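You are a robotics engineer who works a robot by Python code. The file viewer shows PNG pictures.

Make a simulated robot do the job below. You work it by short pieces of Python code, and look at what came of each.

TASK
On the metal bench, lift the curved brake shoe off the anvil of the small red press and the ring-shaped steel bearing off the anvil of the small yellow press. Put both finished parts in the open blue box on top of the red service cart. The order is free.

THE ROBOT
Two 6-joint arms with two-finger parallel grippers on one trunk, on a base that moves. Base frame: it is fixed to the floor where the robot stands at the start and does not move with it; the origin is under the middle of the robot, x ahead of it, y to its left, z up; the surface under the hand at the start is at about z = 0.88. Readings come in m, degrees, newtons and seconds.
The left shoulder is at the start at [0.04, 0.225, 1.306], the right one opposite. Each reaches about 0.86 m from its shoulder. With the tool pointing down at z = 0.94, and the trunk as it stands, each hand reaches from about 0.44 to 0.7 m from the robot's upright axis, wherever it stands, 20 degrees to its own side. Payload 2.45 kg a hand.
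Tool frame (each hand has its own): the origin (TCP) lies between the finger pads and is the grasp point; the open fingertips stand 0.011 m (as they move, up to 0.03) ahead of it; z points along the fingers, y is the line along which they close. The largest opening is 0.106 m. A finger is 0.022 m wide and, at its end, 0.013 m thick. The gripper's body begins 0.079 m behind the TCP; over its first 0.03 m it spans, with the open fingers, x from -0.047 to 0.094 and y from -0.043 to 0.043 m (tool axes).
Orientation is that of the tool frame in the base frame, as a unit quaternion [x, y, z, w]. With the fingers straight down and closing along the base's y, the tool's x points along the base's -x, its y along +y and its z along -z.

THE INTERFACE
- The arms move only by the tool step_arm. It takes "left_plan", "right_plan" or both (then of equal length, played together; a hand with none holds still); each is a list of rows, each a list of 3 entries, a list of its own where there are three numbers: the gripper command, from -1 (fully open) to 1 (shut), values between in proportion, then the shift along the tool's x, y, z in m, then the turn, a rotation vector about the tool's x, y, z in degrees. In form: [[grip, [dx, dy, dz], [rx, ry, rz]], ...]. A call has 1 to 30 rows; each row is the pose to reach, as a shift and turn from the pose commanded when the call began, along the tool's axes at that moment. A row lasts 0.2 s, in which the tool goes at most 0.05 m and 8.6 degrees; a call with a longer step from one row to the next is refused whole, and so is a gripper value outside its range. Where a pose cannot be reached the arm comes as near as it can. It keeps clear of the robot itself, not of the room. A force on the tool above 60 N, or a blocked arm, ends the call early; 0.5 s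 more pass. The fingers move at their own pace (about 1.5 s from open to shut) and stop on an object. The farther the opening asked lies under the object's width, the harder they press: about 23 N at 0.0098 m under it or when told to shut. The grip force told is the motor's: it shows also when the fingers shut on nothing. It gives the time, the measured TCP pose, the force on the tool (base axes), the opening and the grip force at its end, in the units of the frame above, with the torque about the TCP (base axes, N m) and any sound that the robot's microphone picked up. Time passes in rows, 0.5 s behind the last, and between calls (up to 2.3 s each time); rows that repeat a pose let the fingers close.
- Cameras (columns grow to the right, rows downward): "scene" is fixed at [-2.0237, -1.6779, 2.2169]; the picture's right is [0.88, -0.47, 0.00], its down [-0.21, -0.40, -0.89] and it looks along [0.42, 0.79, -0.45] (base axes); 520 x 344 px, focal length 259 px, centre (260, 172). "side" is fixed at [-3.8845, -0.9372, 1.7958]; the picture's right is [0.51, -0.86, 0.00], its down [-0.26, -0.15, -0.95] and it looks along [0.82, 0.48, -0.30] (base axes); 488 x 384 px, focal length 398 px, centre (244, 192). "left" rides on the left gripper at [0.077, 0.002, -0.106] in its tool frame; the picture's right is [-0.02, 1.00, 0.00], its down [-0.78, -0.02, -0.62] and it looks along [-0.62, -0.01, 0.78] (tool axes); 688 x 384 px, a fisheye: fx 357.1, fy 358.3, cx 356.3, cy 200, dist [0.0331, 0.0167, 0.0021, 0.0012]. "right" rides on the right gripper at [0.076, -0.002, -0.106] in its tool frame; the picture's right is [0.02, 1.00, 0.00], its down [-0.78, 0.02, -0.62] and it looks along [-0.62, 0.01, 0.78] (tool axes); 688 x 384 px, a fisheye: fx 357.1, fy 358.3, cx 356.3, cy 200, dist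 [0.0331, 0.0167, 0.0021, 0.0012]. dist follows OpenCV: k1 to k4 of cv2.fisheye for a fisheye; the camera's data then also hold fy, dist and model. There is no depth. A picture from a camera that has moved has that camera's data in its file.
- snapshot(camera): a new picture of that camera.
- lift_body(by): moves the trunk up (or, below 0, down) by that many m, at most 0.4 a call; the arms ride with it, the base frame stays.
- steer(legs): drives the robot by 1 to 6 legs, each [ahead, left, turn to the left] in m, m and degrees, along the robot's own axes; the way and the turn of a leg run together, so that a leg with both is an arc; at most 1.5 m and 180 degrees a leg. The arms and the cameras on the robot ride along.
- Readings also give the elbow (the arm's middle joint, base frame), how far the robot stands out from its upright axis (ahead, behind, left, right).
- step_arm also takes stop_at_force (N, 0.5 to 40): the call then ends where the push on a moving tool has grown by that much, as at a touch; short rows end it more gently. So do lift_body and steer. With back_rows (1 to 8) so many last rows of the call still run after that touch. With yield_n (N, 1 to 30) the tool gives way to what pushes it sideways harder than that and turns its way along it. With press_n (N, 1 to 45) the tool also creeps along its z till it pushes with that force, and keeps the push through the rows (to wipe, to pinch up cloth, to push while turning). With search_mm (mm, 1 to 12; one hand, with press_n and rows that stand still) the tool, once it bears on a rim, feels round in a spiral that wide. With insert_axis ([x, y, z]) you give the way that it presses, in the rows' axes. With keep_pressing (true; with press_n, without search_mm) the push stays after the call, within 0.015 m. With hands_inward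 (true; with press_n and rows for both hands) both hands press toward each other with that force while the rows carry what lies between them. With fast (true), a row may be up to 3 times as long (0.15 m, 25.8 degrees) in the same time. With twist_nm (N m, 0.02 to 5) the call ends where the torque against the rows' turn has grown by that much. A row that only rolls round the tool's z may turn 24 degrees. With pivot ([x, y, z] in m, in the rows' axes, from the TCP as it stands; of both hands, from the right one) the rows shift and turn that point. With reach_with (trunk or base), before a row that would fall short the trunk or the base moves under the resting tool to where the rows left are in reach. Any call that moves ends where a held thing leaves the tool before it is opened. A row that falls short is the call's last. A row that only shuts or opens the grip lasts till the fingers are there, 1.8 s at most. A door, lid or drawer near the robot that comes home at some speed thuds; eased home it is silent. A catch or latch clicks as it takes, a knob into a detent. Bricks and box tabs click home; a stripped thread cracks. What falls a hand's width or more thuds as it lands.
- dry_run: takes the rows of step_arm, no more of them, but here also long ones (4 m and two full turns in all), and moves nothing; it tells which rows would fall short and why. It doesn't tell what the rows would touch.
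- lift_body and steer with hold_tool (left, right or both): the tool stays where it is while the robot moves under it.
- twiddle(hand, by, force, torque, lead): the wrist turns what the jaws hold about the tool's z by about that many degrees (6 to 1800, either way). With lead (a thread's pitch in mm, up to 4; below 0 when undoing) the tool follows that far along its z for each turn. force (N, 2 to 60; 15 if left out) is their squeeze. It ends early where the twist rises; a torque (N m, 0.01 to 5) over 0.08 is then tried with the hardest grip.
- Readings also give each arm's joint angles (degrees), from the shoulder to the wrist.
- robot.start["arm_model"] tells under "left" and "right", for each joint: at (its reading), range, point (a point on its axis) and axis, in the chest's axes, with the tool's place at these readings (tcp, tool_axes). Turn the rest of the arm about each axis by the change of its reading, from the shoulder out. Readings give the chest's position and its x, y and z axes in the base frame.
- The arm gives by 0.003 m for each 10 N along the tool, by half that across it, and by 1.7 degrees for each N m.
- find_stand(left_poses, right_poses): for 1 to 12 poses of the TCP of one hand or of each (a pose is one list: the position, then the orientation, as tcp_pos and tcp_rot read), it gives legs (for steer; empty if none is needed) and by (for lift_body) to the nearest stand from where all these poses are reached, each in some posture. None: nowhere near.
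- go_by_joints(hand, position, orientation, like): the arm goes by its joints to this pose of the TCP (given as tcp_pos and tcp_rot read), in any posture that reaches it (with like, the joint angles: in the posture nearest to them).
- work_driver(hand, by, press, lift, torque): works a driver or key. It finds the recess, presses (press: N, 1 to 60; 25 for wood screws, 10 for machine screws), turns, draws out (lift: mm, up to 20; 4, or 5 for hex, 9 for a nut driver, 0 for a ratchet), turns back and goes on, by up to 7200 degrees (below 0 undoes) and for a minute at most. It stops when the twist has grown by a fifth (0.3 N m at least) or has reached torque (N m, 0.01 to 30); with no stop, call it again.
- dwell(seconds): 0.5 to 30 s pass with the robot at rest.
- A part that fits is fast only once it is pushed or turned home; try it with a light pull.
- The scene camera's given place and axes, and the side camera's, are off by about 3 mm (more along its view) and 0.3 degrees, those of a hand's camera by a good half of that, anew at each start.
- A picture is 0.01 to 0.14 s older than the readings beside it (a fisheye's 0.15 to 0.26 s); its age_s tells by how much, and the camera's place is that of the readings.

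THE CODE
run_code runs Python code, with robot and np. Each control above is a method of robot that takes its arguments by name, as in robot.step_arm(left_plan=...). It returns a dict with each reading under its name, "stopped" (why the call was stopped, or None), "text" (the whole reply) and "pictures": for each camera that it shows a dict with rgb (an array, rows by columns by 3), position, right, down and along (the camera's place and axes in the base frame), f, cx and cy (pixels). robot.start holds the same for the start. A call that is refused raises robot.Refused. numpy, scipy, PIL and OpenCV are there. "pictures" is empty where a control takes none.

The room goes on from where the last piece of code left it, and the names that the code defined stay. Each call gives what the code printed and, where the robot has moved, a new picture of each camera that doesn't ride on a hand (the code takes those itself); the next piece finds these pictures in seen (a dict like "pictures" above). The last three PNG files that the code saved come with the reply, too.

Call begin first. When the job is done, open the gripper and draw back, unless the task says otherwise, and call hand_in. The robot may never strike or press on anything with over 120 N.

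Request:
begin()

```text
The code runs in /workdir/runs/start0.
time_s: 0.0
left_tcp_pos: [0.6161, 0.0303, 1.2083]
left_tcp_rot: [0.0, 1.0, 0.0, 0.0]
left_contact_force: [0.4, 0.3, 0.7]
left_moment: [0.03, 0.02, -0.01]
left_opening: 0.1061
left_grip_force: 0.1
left_joint angles: [123.0, -19.6, 0.0, 41.0, 10.6, -80.5, 15.0]
left_elbow: [0.3129, 0.1164, 1.45]
right_tcp_pos: [0.3998, -0.4512, 1.1562]
right_tcp_rot: [0.0, 1.0, 0.0, 0.0]
right_contact_force: [0.5, 0.1, 0.3]
right_moment: [-0.02, -0.02, 0.02]
right_opening: 0.1059
right_grip_force: 0.1
right_joint angles: [169.0, 59.3, 0.0, 106.8, -63.3, -70.9, 15.3]
right_elbow: [0.1004, -0.5044, 1.4613]
trunk travel left (down, up): [-0.418, 0.087]
robot x, y, heading: [-0.0003, -0.0013, -0.1]
stands out: [0.664, 0.332, 0.389, 0.579]
chest position: [-0.0005, -0.0003, 1.3066]
chest axes: [[1.0, 0.0, 0.0002], [0.0, 1.0, 0.0], [-0.0002, 0.0, 1.0]]
at 0 s; pictures: scene, side
```

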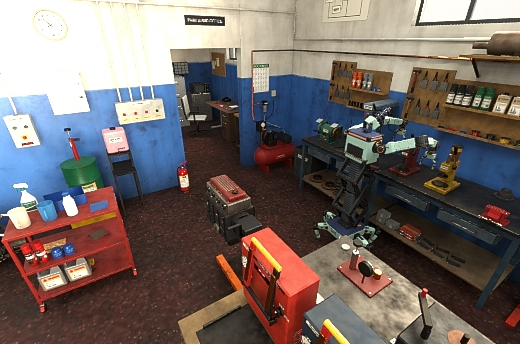

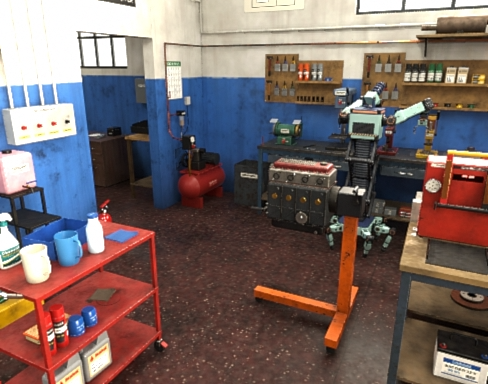

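```python
from PIL import Image
import cv2, json
def save(p,name,scale=1):
    im=Image.fromarray(np.asarray(p['rgb'] if isinstance(p,dict) else p).astype(np.uint8))
    if scale!=1: im=im.resize((int(im.width*scale),int(im.height*scale)),Image.LANCZOS)
    im.save(name)
print(robot.start.keys())
print(robot.start['arm_model'])
L=robot.snapshot(camera='left');R=robot.snapshot(camera='right')
print(L.keys())
print({k:v for k,v in L['pictures']['left'].items() if k!='rgb'})
save(L['pictures']['left'],'l.png',2);save(R['pictures']['right'],'r.png',2)
save(robot.start['pictures']['scene'],'s.png',3)
```

```text
dict_keys(['stopped', 'text', 'time_s', 'left_tcp_pos', 'left_tcp_rot', 'left_contact_force', 'left_moment', 'left_opening', 'left_grip_force', 'left_joint angles', 'left_elbow', 'right_tcp_pos', 'right_tcp_rot', 'right_contact_force', 'right_moment', 'right_opening', 'right_grip_force', 'right_joint angles', 'right_elbow', 'trunk travel left (down, up)', 'robot x, y, heading', 'stands out', 'chest position', 'chest axes', 'pictures', 'arm_model'])
{'left': {'at': [123.01, -19.62, 0.0, 41.01, 10.65, -80.54, 14.96], 'range': [[-66.0, 170.0], [-23.0, 147.0], [0.0, 0.0], [2.0, 144.0], [-164.0, 164.0], [-115.0, 115.0], [-172.0, 172.0]], 'point': [[0.0403, 0.155, 0.0], [0.0403, 0.225, 0.0], [0.1173, 0.1922, 0.05], [0.3134, 0.1158, 0.1416], [0.4127, 0.0837, 0.1543], [0.6169, 0.0294, 0.1193], [0.617, 0.0294, 0.0643]], 'axis': [[0.0, -1.0, 0.0], [-0.5446, 0.0, 0.8387], [0.0, 0.0, 0.0], [0.2816, 0.9419, 0.1829], [-0.9535, 0.2534, 0.1632], [-0.257, -0.9664, -0.0006], [-0.0013, -0.0003, 1.0]], 'slides': [False, False, False, False, False, False, False], 'tcp': [0.6172, 0.0295, -0.0977], 'tool_axes': [[-1.0, -0.0013, -0.0013], [-0.0013, 1.0, 0.0003], [0.0013, 0.0003, -1.0]]}, 'right':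 {'at': [168.99, 59.27, 0.0, 106.82, -63.27, -70.85, 15.26], 'range': [[-66.0, 170.0], [-23.0, 147.0], [0.0, 0.0], [2.0, 144.0], [-164.0, 164.0], [-115.0, 115.0], [-172.0, 172.0]], 'point': [[0.0403, -0.155, 0.0], [0.0403, -0.225, 0.0], [0.0498, -0.3088, 0.0489], [0.1015, -0.5045, 0.1573], [0.2046, -0.5041, 0.137], [0.3998, -0.4508, 0.0667], [0.3997, -0.4508, 0.0117]], 'axis': [[0.0, -1.0, 0.0], [0.9815, 0.0, -0.1913], [0.0, 0.0, 0.0], [0.1644, 0.5111, 0.8437], [0.9112, 0.2488, -0.3283], [0.2633, -0.9647, -0.0001], [-0.0003, 0.0, -1.0]], 'slides': [False, False, False, False, False, False, False], 'tcp': [0.3997, -0.4508, -0.1503], 'tool_axes': [[-1.0, -0.0001, 0.0003], [-0.0001, 1.0, 0.0], [-0.0003, 0.0, -1.0]]}}
dict_keys(['stopped', 'text', 'taken', 'pictures'])
{'position': array([0.5401, 0.0308, 1.3149]), 'right': array([0.0199, 0.9998, 0.0015]), 'down': array([ 0.7823, -0.0165,  0.6227]), 'along': array([ 0.6225, -0.0112, -0.7824]), 'f': 357.1, 'cx': 356.3, 'cy': 200.0, 'fy': 358.3, 'dist': array([0.0331, 0.0167, 0.0021, 0.0012]), 'model': 'fisheye', 'age_s': 0.233}
at 0 s; pictures: l.png, r.png, s.png
```

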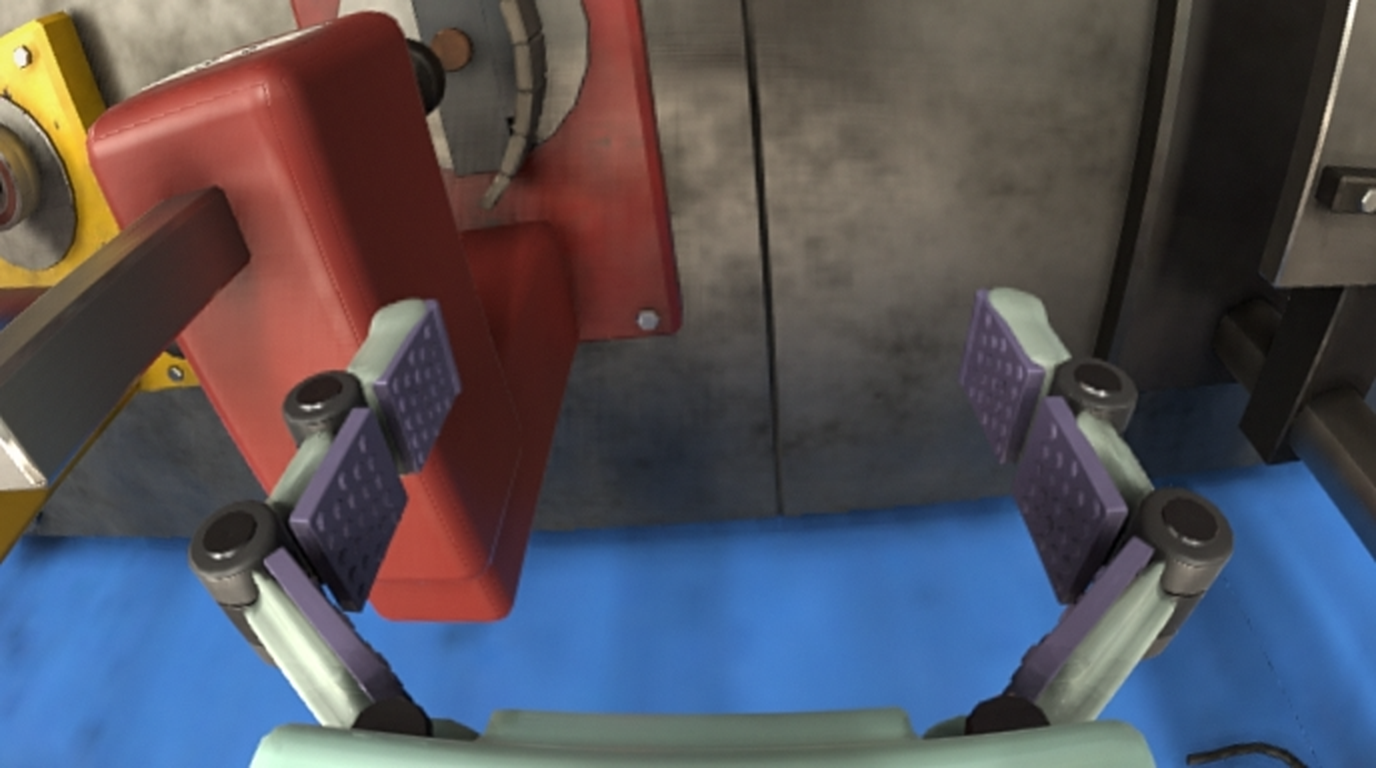

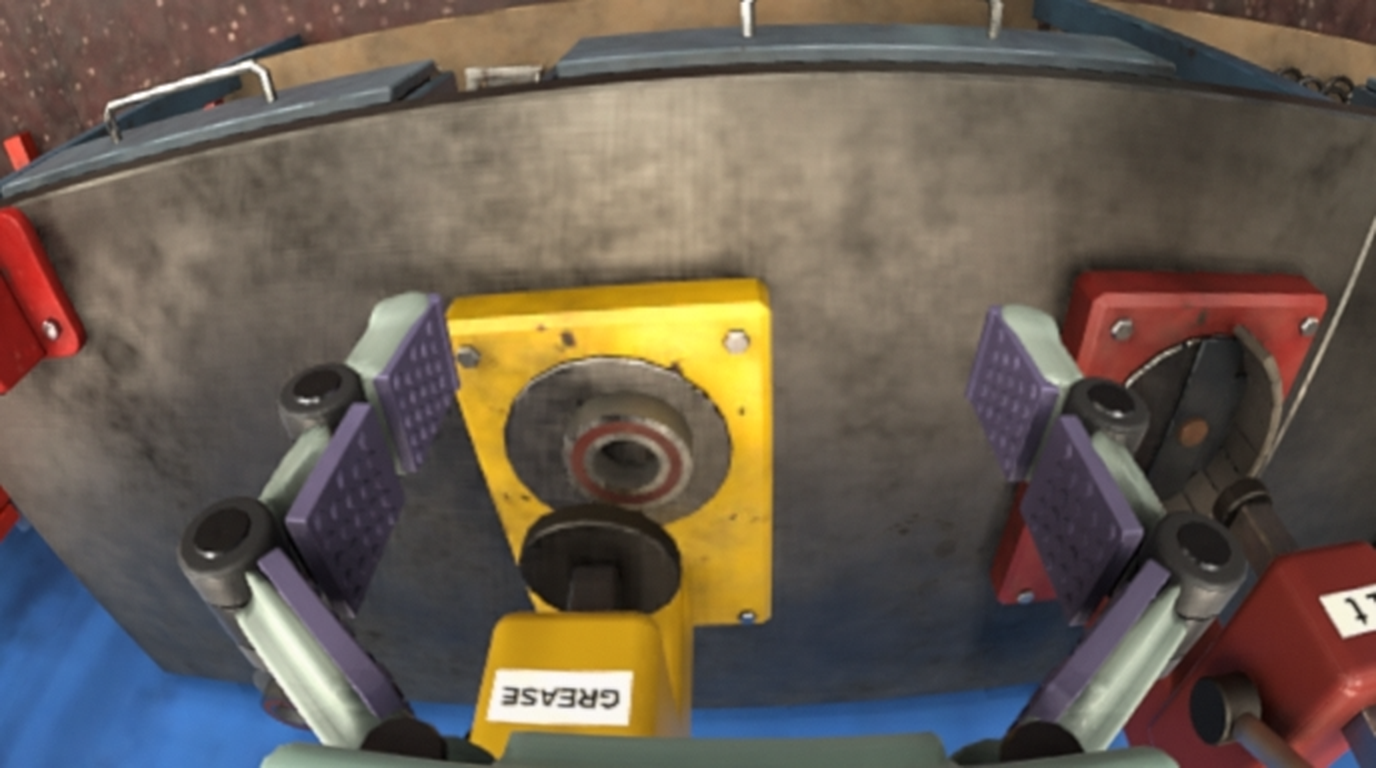

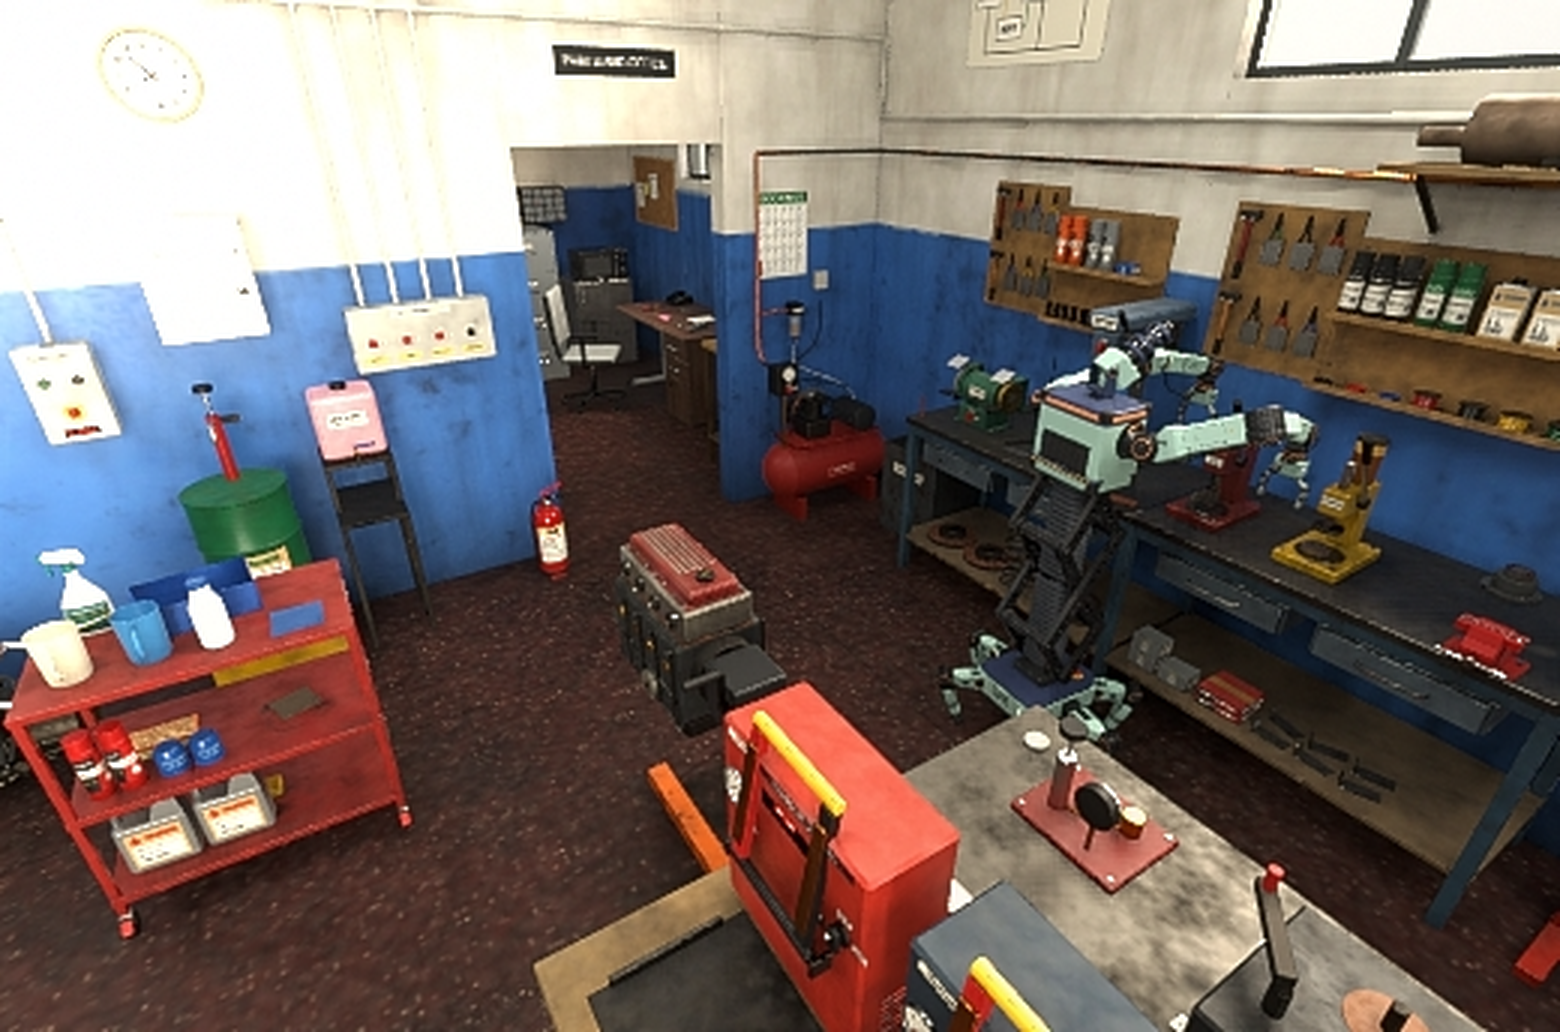

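```python
from scipy.spatial.transform import Rotation as Rot
def ray(p,u,v):
    fx=p['f'];fy=p.get('fy',fx)
    x=(u-p['cx'])/fx;y=(v-p['cy'])/fy
    if p.get('model')=='fisheye':
        td=np.hypot(x,y);k=p['dist'];t=td
        for _ in range(30):
            t=td/(1+k[0]*t**2+k[1]*t**4+k[2]*t**6+k[3]*t**8)
        s=np.sin(t)/max(td,1e-9)
        d=np.array([x*s,y*s,np.cos(t)])
    else: d=np.array([x,y,1.])
    w=d[0]*np.array(p['right'])+d[1]*np.array(p['down'])+d[2]*np.array(p['along'])
    return np.array(p['position'],float),w/np.linalg.norm(w)
def proj(p,X):
    X=np.atleast_2d(np.array(X,float))-np.array(p['position'])
    x=X@np.array(p['right']);y=X@np.array(p['down']);z=X@np.array(p['along'])
    fx=p['f'];fy=p.get('fy',fx)
    if p.get('model')=='fisheye':
        r=np.hypot(x,y);t=np.arctan2(r,z);k=p['dist']
        td=t*(1+k[0]*t**2+k[1]*t**4+k[2]*t**6+k[3]*t**8)
        s=td/np.maximum(r,1e-9)
        return np.stack([p['cx']+fx*x*s,p['cy']+fy*y*s],-1)
    return np.stack([p['cx']+fx*x/z,p['cy']+fy*y/z],-1)
def onz(p,u,v,z):
    o,d=ray(p,u,v);return o+d*(z-o[2])/d[2]
def tri(*obs):
    A=np.zeros((3,3));b=np.zeros(3);rs=[]
    for p,u,v in obs:
        o,d=ray(p,u,v);M=np.eye(3)-np.outer(d,d);A+=M;b+=M@o;rs.append((o,d))
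    X=np.linalg.solve(A,b)
    return X,[round(float(np.linalg.norm(np.cross(X-o,d))),4) for o,d in rs]
np.set_printoptions(precision=4,suppress=True)
L0=L['pictures']['left'];R0=R['pictures']['right']
S0=robot.start['pictures']['scene'];D0=robot.start['pictures']['side']
print(R0['position'],R0['along'])
for n,(u,v) in dict(ybolt1=(736,341),ybolt2=(468,355),ybolt3=(748,616),bear=(628,462),rb1=(1122,328),rb2=(1308,325),rb3=(1025,597),rivet=(1194,432),edge=(800,70)).items():
    print(n,onz(R0,u/2,v/2,0.90),onz(R0,u/2,v/2,0.93))
print(tri((R0,1194/2,432/2),(L0,451/2,49/2)))
print(tri((R0,748/2,616/2),(L0,177/2,373/2)))
print(tri((R0,736/2,341/2),(L0,22/2,56/2)))
def crop(p,box,name,s):
    im=Image.fromarray(np.asarray(p['rgb']).astype(np.uint8)).crop(box)
    im.resize((int(im.width*s),int(im.height*s)),Image.BICUBIC).save(name)
crop(S0,(360,110,500,220),'a.png',9)
save(D0,'b.png',3)
crop(R0,(500,110,688,384),'c.png',4)
```

```text
[ 0.3224 -0.453   1.2625] [ 0.6223  0.0147 -0.7826]
ybolt1 [ 0.5645 -0.433   0.9   ] [ 0.5445 -0.4347  0.93  ]
ybolt2 [ 0.5777 -0.6035  0.9   ] [ 0.5565 -0.5911  0.93  ]
ybolt3 [ 0.8534 -0.4091  0.9   ] [ 0.8095 -0.4128  0.93  ]
bear [ 0.6674 -0.5042  0.9   ] [ 0.6388 -0.5     0.93  ]
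rb1 [ 0.5436 -0.1764  0.9   ] [ 0.5253 -0.1993  0.93  ]
rb2 [ 0.5295 -0.0062  0.9   ] [ 0.5123 -0.0432  0.93  ]
rb3 [ 0.8358 -0.152   0.9   ] [ 0.7933 -0.1769  0.93  ]
rivet [ 0.6337 -0.0686  0.9   ] [ 0.608  -0.1005  0.93  ]
edge [ 0.3998 -0.4075  0.9   ] [ 0.3934 -0.4112  0.93  ]
(array([ 0.6015, -0.1082,  0.9373]), [0.0001, 0.0001])
(array([ 0.817 , -0.4114,  0.9228]), [0.0019, 0.0019])
(array([ 0.5486, -0.4339,  0.9225]), [0.0008, 0.0008])
at 0 s; pictures: a.png, b.png, c.png
```

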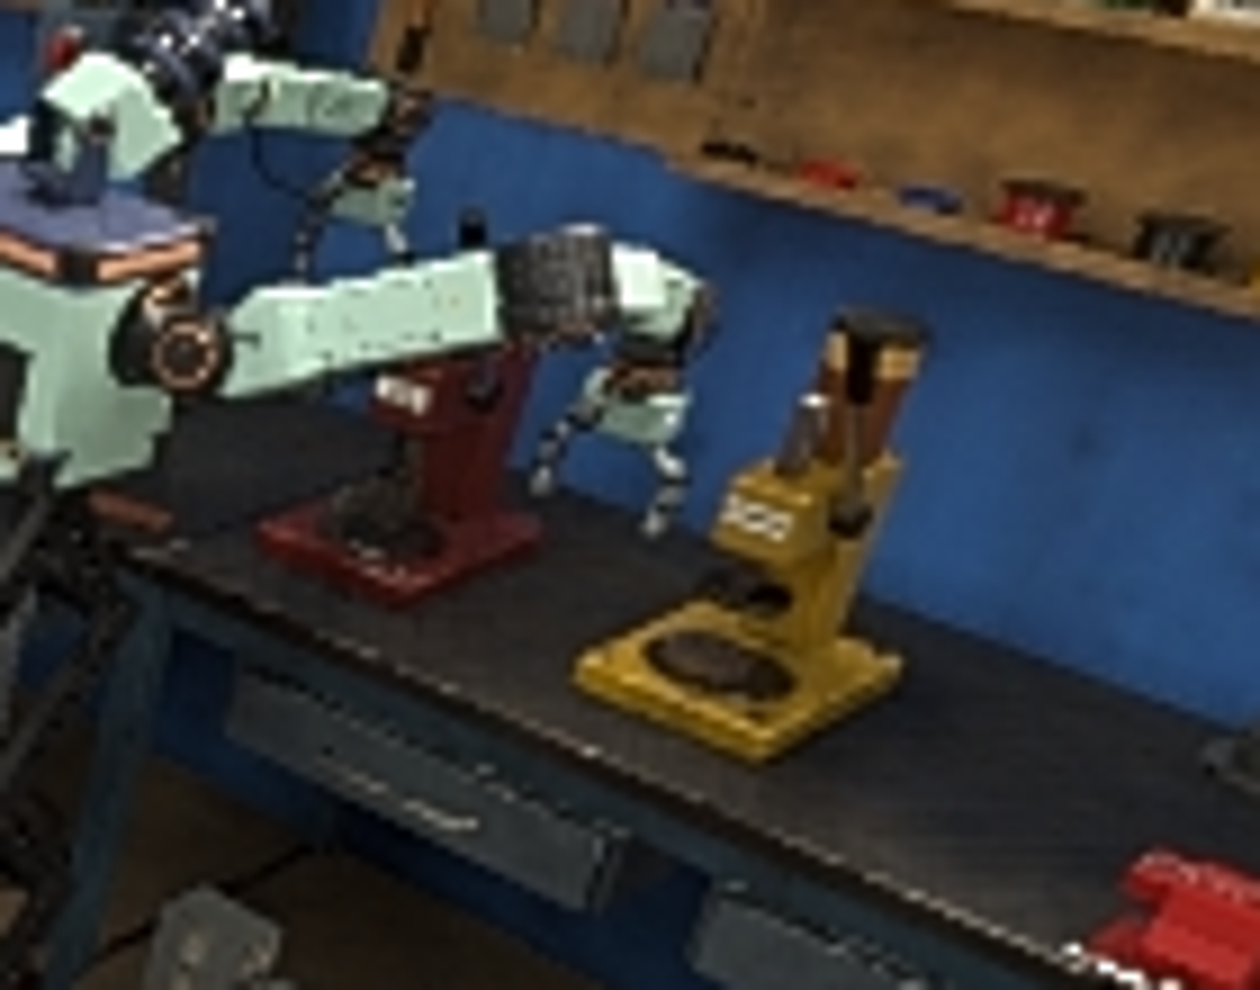

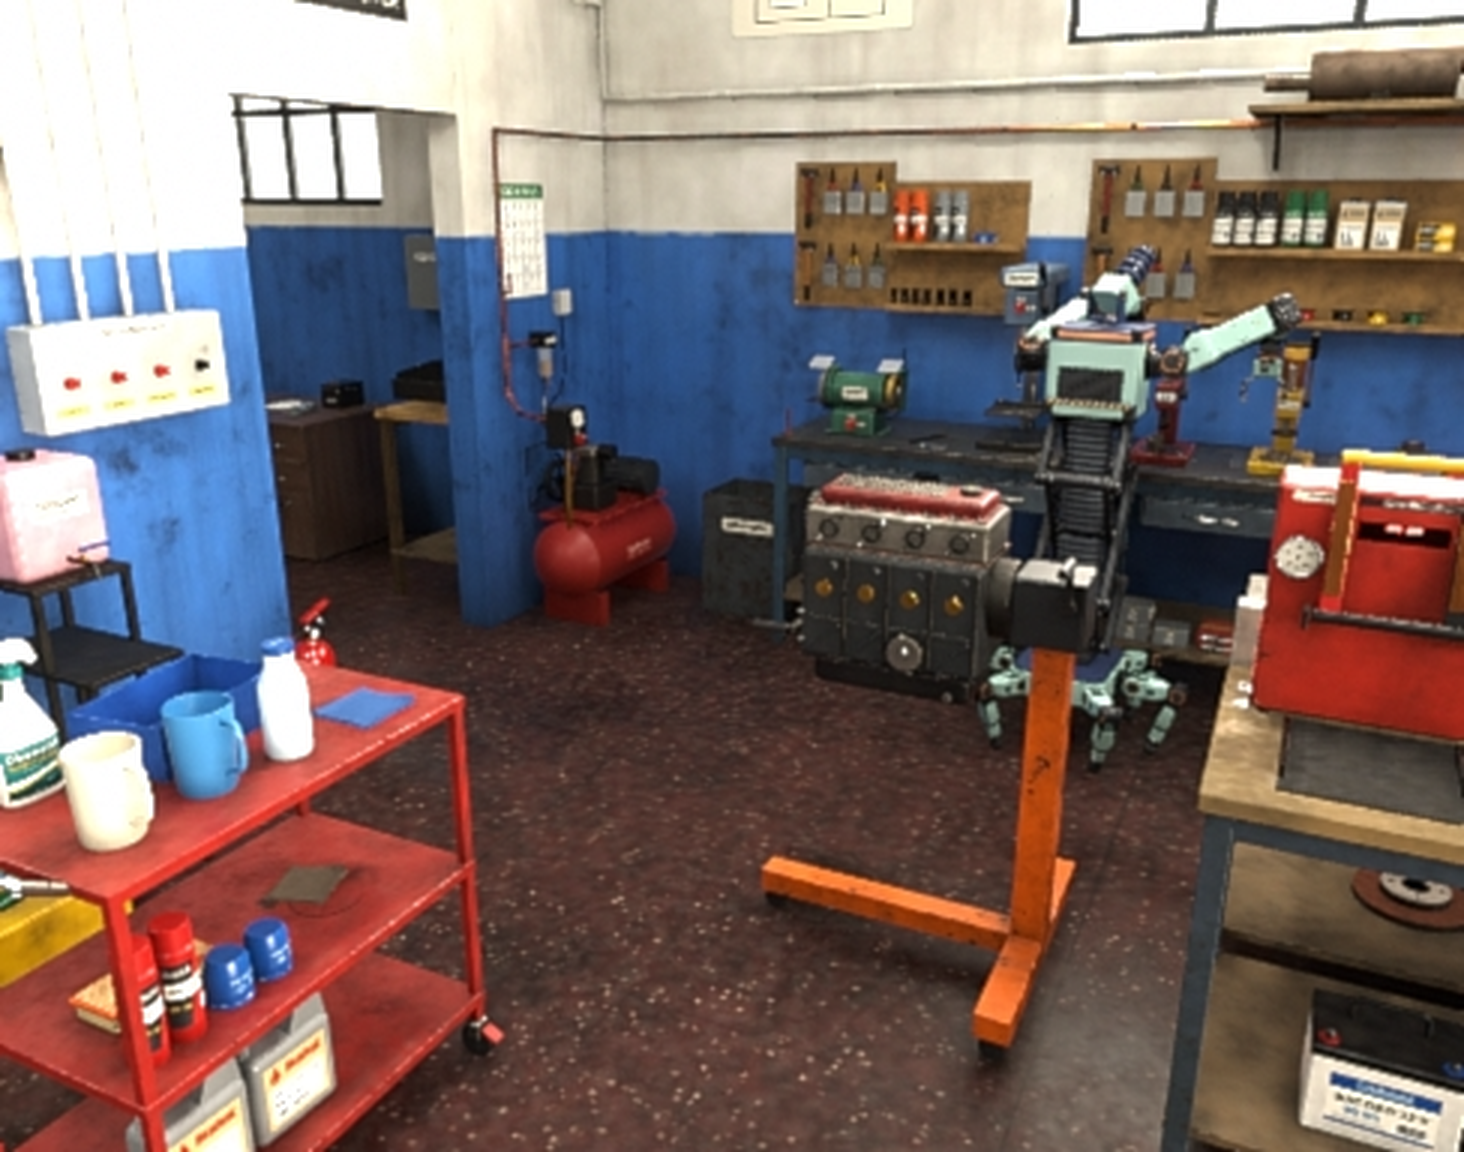

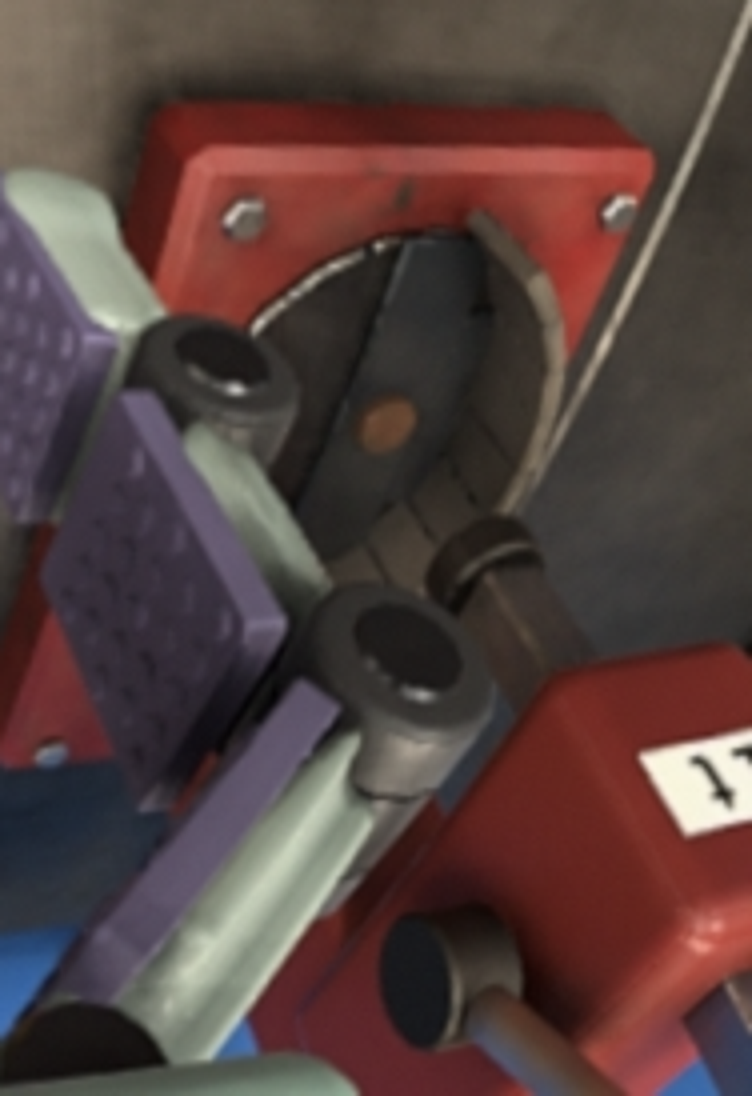

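```python
state={'last':robot.start}
grip={'left':-1.0,'right':-1.0}
def pose(h,r=None):
    r=r or state['last']
    return np.array(r[h+'_tcp_pos'],float),Rot.from_quat(r[h+'_tcp_rot'])
def rep(r,hs=('left','right')):
    if r.get('stopped'): print('STOPPED',r['stopped'])
    for h in hs:
        p,Rr=pose(h,r)
        print(h,'p',p,'z',Rr.as_matrix()[:,2].round(3),'y',Rr.as_matrix()[:,1].round(3),'F',r[h+'_contact_force'],'open',r[h+'_opening'],'gf',r[h+'_grip_force'],'\n   q',r[h+'_joint angles'],'elbow',r[h+'_elbow'])
    print('base',r['robot x, y, heading'],'chest',r['chest position'],'t',r['time_s'])
    for l in r['text'].split('\n'):
        if any(w in l.lower() for w in ('sound','short','heard','thud','bump','click')): print('  >>',l)
def rows_to(h,P,Rt,g=None,step=0.035,astep=6.5,start=None,hold=0):
    p0,R0_=start or pose(h)
    g=grip[h] if g is None else g
    d=R0_.inv().apply(np.array(P,float)-p0)
    rv=(R0_.inv()*Rt).as_rotvec(degrees=True) if Rt is not None else np.zeros(3)
    n=int(max(1,np.ceil(np.linalg.norm(d)/step),np.ceil(np.linalg.norm(rv)/astep)))
    rows=[[float(g),(d*i/n).tolist(),(rv*i/n).tolist()] for i in range(1,n+1)]
    return rows+[rows[-1]]*hold
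def move(h,P,Rt=None,g=None,step=0.035,astep=6.5,hold=1,quiet=False,**kw):
    if g is not None: grip[h]=g
    rows=rows_to(h,P,Rt,g,step,astep,hold=hold)
    assert len(rows)<=30,len(rows)
    r=robot.step_arm(**{h+'_plan':rows},**kw)
    state['last']=r
    if not quiet: rep(r,(h,))
    return r
def dry(h,P,Rt=None,**kw):
    r=robot.dry_run(**{h+'_plan':rows_to(h,P,Rt,**kw)})
    print(r['text']);return r
def ori(pitch,yaw=0,roll=0):
    # pitch: degrees the fingers are tilted forward from straight down; yaw about base z; roll about tool z
    return Rot.from_euler('z',yaw,degrees=True)*Rot.from_euler('y',-pitch,degrees=True)*Rot.from_quat([0,1,0,0])*Rot.from_euler('z',roll,degrees=True)
def snap(c):
    return robot.snapshot(camera=c)['pictures'][c]
def savef(p,name,s=2):
    save(np.asarray(p['rgb'])[::-1,::-1],name,s)
def uf(u,v,s=2,off=(0,0)):
    # coords in flipped, scaled picture -> raw pixel
    return 687-((u+0.5)/s-0.5+off[0]), 383-((v+0.5)/s-0.5+off[1])
print(ori(45).as_matrix())
dry('left',[0.42,0.03,1.21],ori(0))
```

```text
[[-0.7071  0.      0.7071]
 [ 0.      1.      0.    ]
 [-0.7071  0.     -0.7071]]
left hand would fall short: row 1, 2, 3, 4, 5, 6 (row 1: the arm would meet the robot's body; short by 0.03 m and 0.0 degrees; no clear posture reaches the last pose from here; it does with the base 0.0 m ahead and -0.1 to the left and the trunk moved by -0.3; with reach_with the robot looks for a place from which the rows are in reach)
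at 0 s; pictures: scene, side
```

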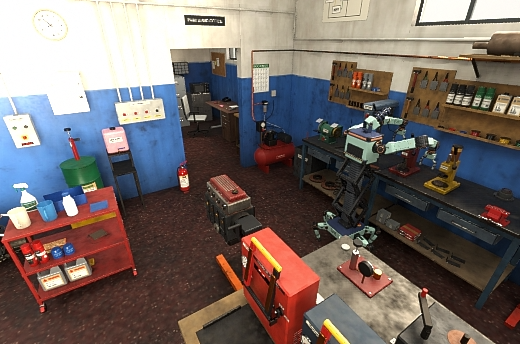

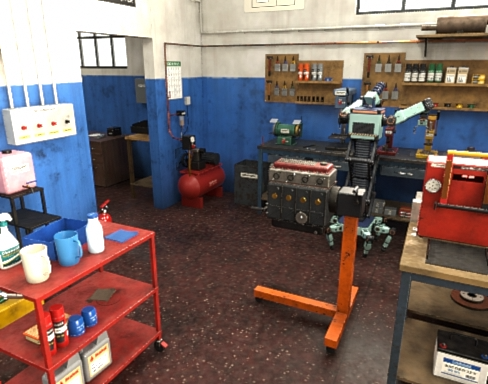

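```python
AM=robot.start['arm_model']
def fk(h,q,full=False):
    m=AM[h];Rc=np.eye(3);t=np.zeros(3);pts=[]
    for i in range(7):
        pt=np.array(m['point'][i]);a=np.array(m['axis'][i])
        pts.append(Rc@pt+t)
        if np.linalg.norm(a)<1e-6: continue
        Ri=Rot.from_rotvec(a/np.linalg.norm(a)*np.radians(q[i]-m['at'][i])).as_matrix()
        t=Rc@(pt-Ri@pt)+t;Rc=Rc@Ri
    P=Rc@np.array(m['tcp'])+t;Rt=Rc@np.array(m['tool_axes']).T
    return (P,Rt,pts) if full else (P,Rt)
from scipy.optimize import least_squares
idx=[0,1,3,4,5,6]
def ik(h,P,Rt,q0):
    rg=np.array(AM[h]['range'])[idx];Rt=Rt.as_matrix() if isinstance(Rt,Rot) else Rt
    def f(x):
        q=np.zeros(7);q[idx]=x;p,R_=fk(h,q)
        return np.r_[(p-P)*5,Rot.from_matrix(Rt.T@R_).as_rotvec()]
    s=least_squares(f,np.clip(np.array(q0,float)[idx],rg[:,0]+.1,rg[:,1]-.1),bounds=(rg[:,0],rg[:,1]),max_nfev=60)
    q=np.zeros(7);q[idx]=s.x;return q,np.linalg.norm(s.fun)
def iks(h,P,Rt,n=14):
    rg=np.array(AM[h]['range']);out=[];rs=np.random.RandomState(0)
    for _ in range(n):
        q,e=ik(h,np.array(P,float),Rt,rs.uniform(rg[:,0],rg[:,1]))
        if e<2e-3 and not any(np.abs(q-o).max()<2 for o in out): out.append(q)
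    return out
# room
for n,(u,v) in dict(standfootA=(775,905),standfootB=(992,1057),cartwheel=(482,1057),benchleg=(778,640),comp1=(580,620),doorL=(290,700),doorR=(478,627),robotfoot=(1095,770)).items():
    print('side',n,onz(D0,u/3,v/3,0))
for n,(u,v) in dict(cartw1=(128,937),cartw2=(406,826),ext=(556,577),stool1=(428,615),stool2=(378,650),doorR=(728,503),comp=(800,520),benchleg=(903,570),benchleg2=(1437,922),standA=(655,790)).items():
    print('scene',n,onz(S0,u/3,v/3,0))
print('cart top corner',tri((S0,338/3,560/3),(D0,290/3,655/3)))
print('cart top corner near',tri((S0,358/3,622/3),(D0,462/3,697/3)))
print('cart top corner near2',tri((S0,8/3,722/3),(D0,112/3,897/3)))
print('bottle cap',tri((S0,198/3,580/3),(D0,277/3,642/3)))
print('engine cap',tri((S0,703/3,575/3),(D0,970/3,492/3)))
crop(S0,(0,170,140,260),'a.png',10)
crop(D0,(0,195,170,305),'b.png',8)
```

```text
side standfootA [-1.4515  0.3621  0.    ]
side standfootB [-1.7271 -0.328   0.    ]
side cartwheel [-2.2935  0.6343  0.    ]
side benchleg [0.3019 1.3    0.    ]
side comp1 [0.0761 2.178  0.    ]
side doorL [-1.1814  2.5722  0.    ]
side doorR [-0.2227  2.5072 -0.    ]
side robotfoot [-0.23   -0.1698  0.    ]
scene cartw1 [-3.0678  0.5996  0.    ]
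scene cartw2 [-2.2826  0.658   0.    ]
scene ext [-1.4143  2.0942  0.    ]
scene stool1 [-2.0707  2.0279  0.    ]
scene stool2 [-2.31    1.8266  0.    ]
scene doorR [-0.2065  2.4952  0.    ]
scene comp [0.0901 2.0666 0.    ]
scene benchleg [0.3005 1.2741 0.    ]
scene benchleg2 [ 0.5149 -1.2322  0.    ]
scene standA [-1.4502  0.4061  0.    ]
cart top corner (array([-2.2929,  1.1118,  0.8499]), [0.0018, 0.0018])
cart top corner near (array([-2.2465,  0.6646,  0.8399]), [0.0096, 0.0096])
cart top corner near2 (array([-3.0521,  0.5868,  0.8445]), [0.0065, 0.0065])
bottle cap (array([-2.6034,  0.7439,  1.0556]), [0.0046, 0.0046])
engine cap (array([-1.4053, -0.0854,  1.1776]), [0.0055, 0.0055])
at 0 s; pictures: a.png, b.png
```

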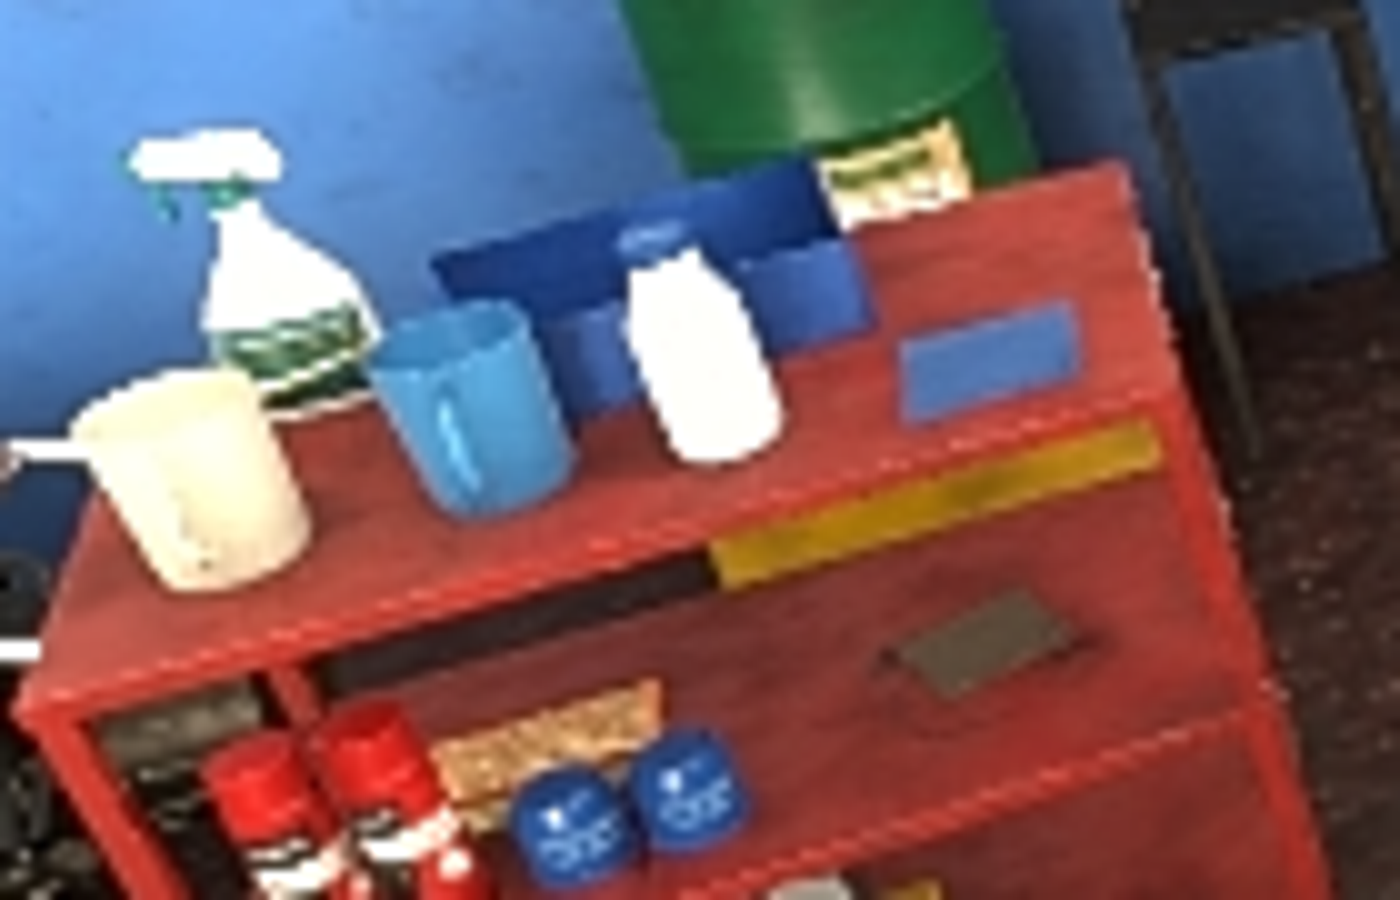

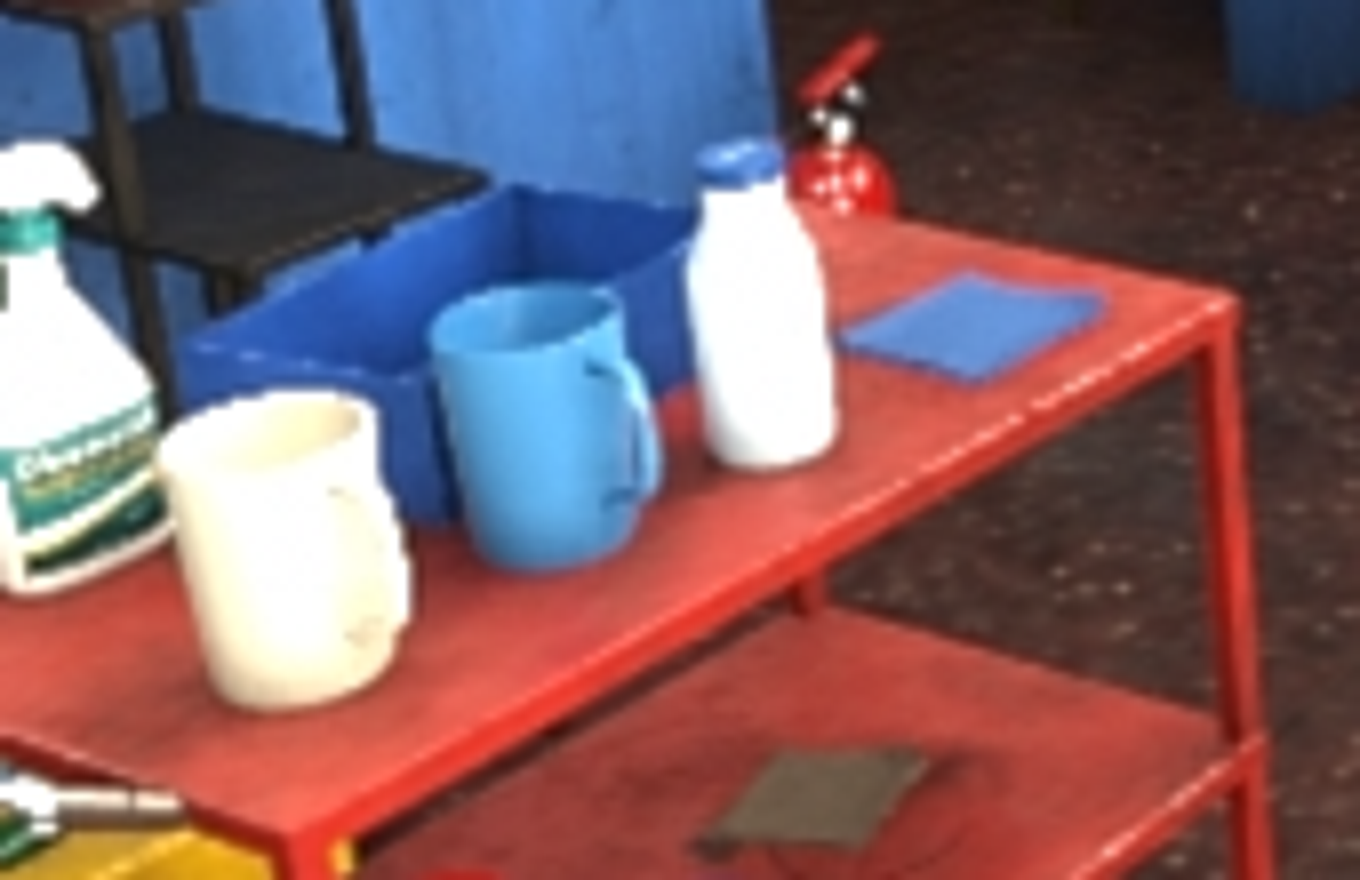

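```python
def sa(u,v): return (S0,(u+.5)/10-.5,170+(v+.5)/10-.5)
def sb(u,v): return (D0,(u+.5)/8-.5,195+(v+.5)/8-.5)
print('box far-left top',tri(sa(430,262),sb(178,348)))
print('box far-right top',tri(sa(808,157),sb(515,186)))
for z in (0.94,0.95,0.96): print(onz(*sa(848,238),z),onz(*sb(435,380),z))
print(onz(*sa(878,325),0.845),onz(*sb(445,525),0.845))
print('spray',tri(sa(225,190),sb(22,230)))
for pitch in (30,45,60,75):
  for dz in (0,-0.15,-0.3):
    for dx in (0.6,0.75):
        s=iks('left',[dx,0.225,0.96-1.306-dz],ori(pitch),n=8)
        print(pitch,dz,dx,[q.round(0).tolist() for q in s])
```

```text
box far-left top (array([-2.8402,  1.0152,  0.9487]), [0.0056, 0.0056])
box far-right top (array([-2.5498,  1.0723,  0.9518]), [0.0056, 0.0056])
[-2.5119  0.9165  0.94  ] [-2.7818  0.833   0.94  ]
[-2.5081  0.8962  0.95  ] [-2.7946  0.8123  0.95  ]
[-2.5042  0.8759  0.96  ] [-2.8075  0.7916  0.96  ]
[-2.5123  0.9134  0.845 ] [-2.7944  0.8267  0.845 ]
spray (array([-2.939 ,  0.9771,  1.0728]), [0.0049, 0.0049])
30 0 0.6 [[117.0, -0.0, 0.0, 95.0, 0.0, 8.0, -0.0]]
30 0 0.75 [[95.0, -0.0, 0.0, 40.0, -0.0, -25.0, 0.0]]
30 -0.15 0.6 [[139.0, -0.0, 0.0, 102.0, 0.0, -7.0, -0.0]]
30 -0.15 0.75 [[115.0, -0.0, 0.0, 52.0, 0.0, -33.0, -0.0]]
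30 -0.3 0.6 [[155.0, -0.0, 0.0, 96.0, 0.0, -29.0, -0.0]]
30 -0.3 0.75 [[124.0, -0.0, 0.0, 43.0, 0.0, -52.0, -0.0]]
45 0 0.6 [[115.0, -0.0, 0.0, 102.0, 0.0, 32.0, -0.0]]
45 0 0.75 [[99.0, -0.0, 0.0, 58.0, 0.0, 4.0, -0.0]]
45 -0.15 0.6 [[139.0, -0.0, 0.0, 112.0, 0.0, 18.0, -0.0]]
45 -0.15 0.75 [[120.0, -0.0, 0.0, 70.0, -0.0, -5.0, 0.0]]
45 -0.3 0.6 [[158.0, -0.0, 0.0, 109.0, 0.0, -4.0, -0.0]]
45 -0.3 0.75 [[134.0, -0.0, 0.0, 67.0, -0.0, -22.0, -0.0]]
60 0 0.6 [[108.0, -0.0, 0.0, 104.0, 0.0, 56.0, -0.0]]
60 0 0.75 [[97.0, -0.0, 0.0, 64.0, 0.0, 27.0, -0.0]]
60 -0.15 0.6 [[134.0, -0.0, 0.0, 118.0, 0.0, 43.0, -0.0]]
60 -0.15 0.75 [[120.0, -0.0, 0.0, 80.0, 0.0, 20.0, -0.0]]
60 -0.3 0.6 [[158.0, -0.0, 0.0, 119.0, 0.0, 21.0, -0.0]]
60 -0.3 0.75 [[137.0, -0.0, 0.0, 81.0, 0.0, 4.0, -0.0]]
75 0 0.6 [[100.0, -0.0, 0.0, 101.0, 0.0, 76.0, -0.0]]
75 0 0.75 [[91.0, -0.0, 0.0, 63.0, 0.0, 47.0, -0.0]]
75 -0.15 0.6 [[126.0, -0.0, 0.0, 119.0, 0.0, 68.0, -0.0]]
75 -0.15 0.75 [[115.0, -0.0, 0.0, 83.0, 0.0, 43.0, -0.0]]
75 -0.3 0.6 [[153.0, -0.0, 0.0, 125.0, 0.0, 47.0, -0.0]]
75 -0.3 0.75 [[135.0, -0.0, 0.0, 89.0, 0.0, 29.0, -0.0]]
at 0 s; pictures: none, as the robot has not moved
```

```python
for z in (0.8,0.9): print('table corner',onz(S0,1040/3,708/3,z),onz(S0,1560/3,1085/3,z),onz(S0,535/3,965/3,z),onz(D0,1202/3,795/3,z))
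r=robot.steer(legs=[[-0.22,0,0]]);state['last']=r;rep(r)
L1=snap('left');R1=snap('right')
savef(L1,'l.png');savef(R1,'r.png')
```

```text
table corner [-0.6381 -0.5565  0.8   ] [-0.5528 -1.6435  0.8   ] [-2.0025 -0.6487  0.8   ] [-1.8593 -0.6971  0.8   ]
table corner [-0.7358 -0.6357  0.9   ] [-0.6566 -1.6459  0.9   ] [-2.004  -0.7214  0.9   ] [-2.0626 -0.7212  0.9   ]
left p [0.3946 0.033  1.2095] z [ 0.002 -0.002 -1.   ] y [-0.006  1.    -0.002] F [0.1, 0.6, 0.0] open 0.1061 gf 0.0 
   q [123.0, -19.6, 0.0, 40.9, 10.6, -80.6, 15.0] elbow [0.0929, 0.1167, 1.4481]
right p [ 0.1802 -0.4475  1.1576] z [-0.002 -0.004 -1.   ] y [-0.004  1.    -0.004] F [0.4, -0.2, 0.1] open 0.1059 gf 0.0 
   q [169.0, 59.3, 0.0, 106.8, -63.3, -70.9, 15.3] elbow [-0.1183, -0.5039, 1.4621]
base [-0.2219, -0.0018, 0.4] chest [-0.22, 0.0026, 1.3068] t 4.4
at 4 s; pictures: scene, side, l.png, r.png
```

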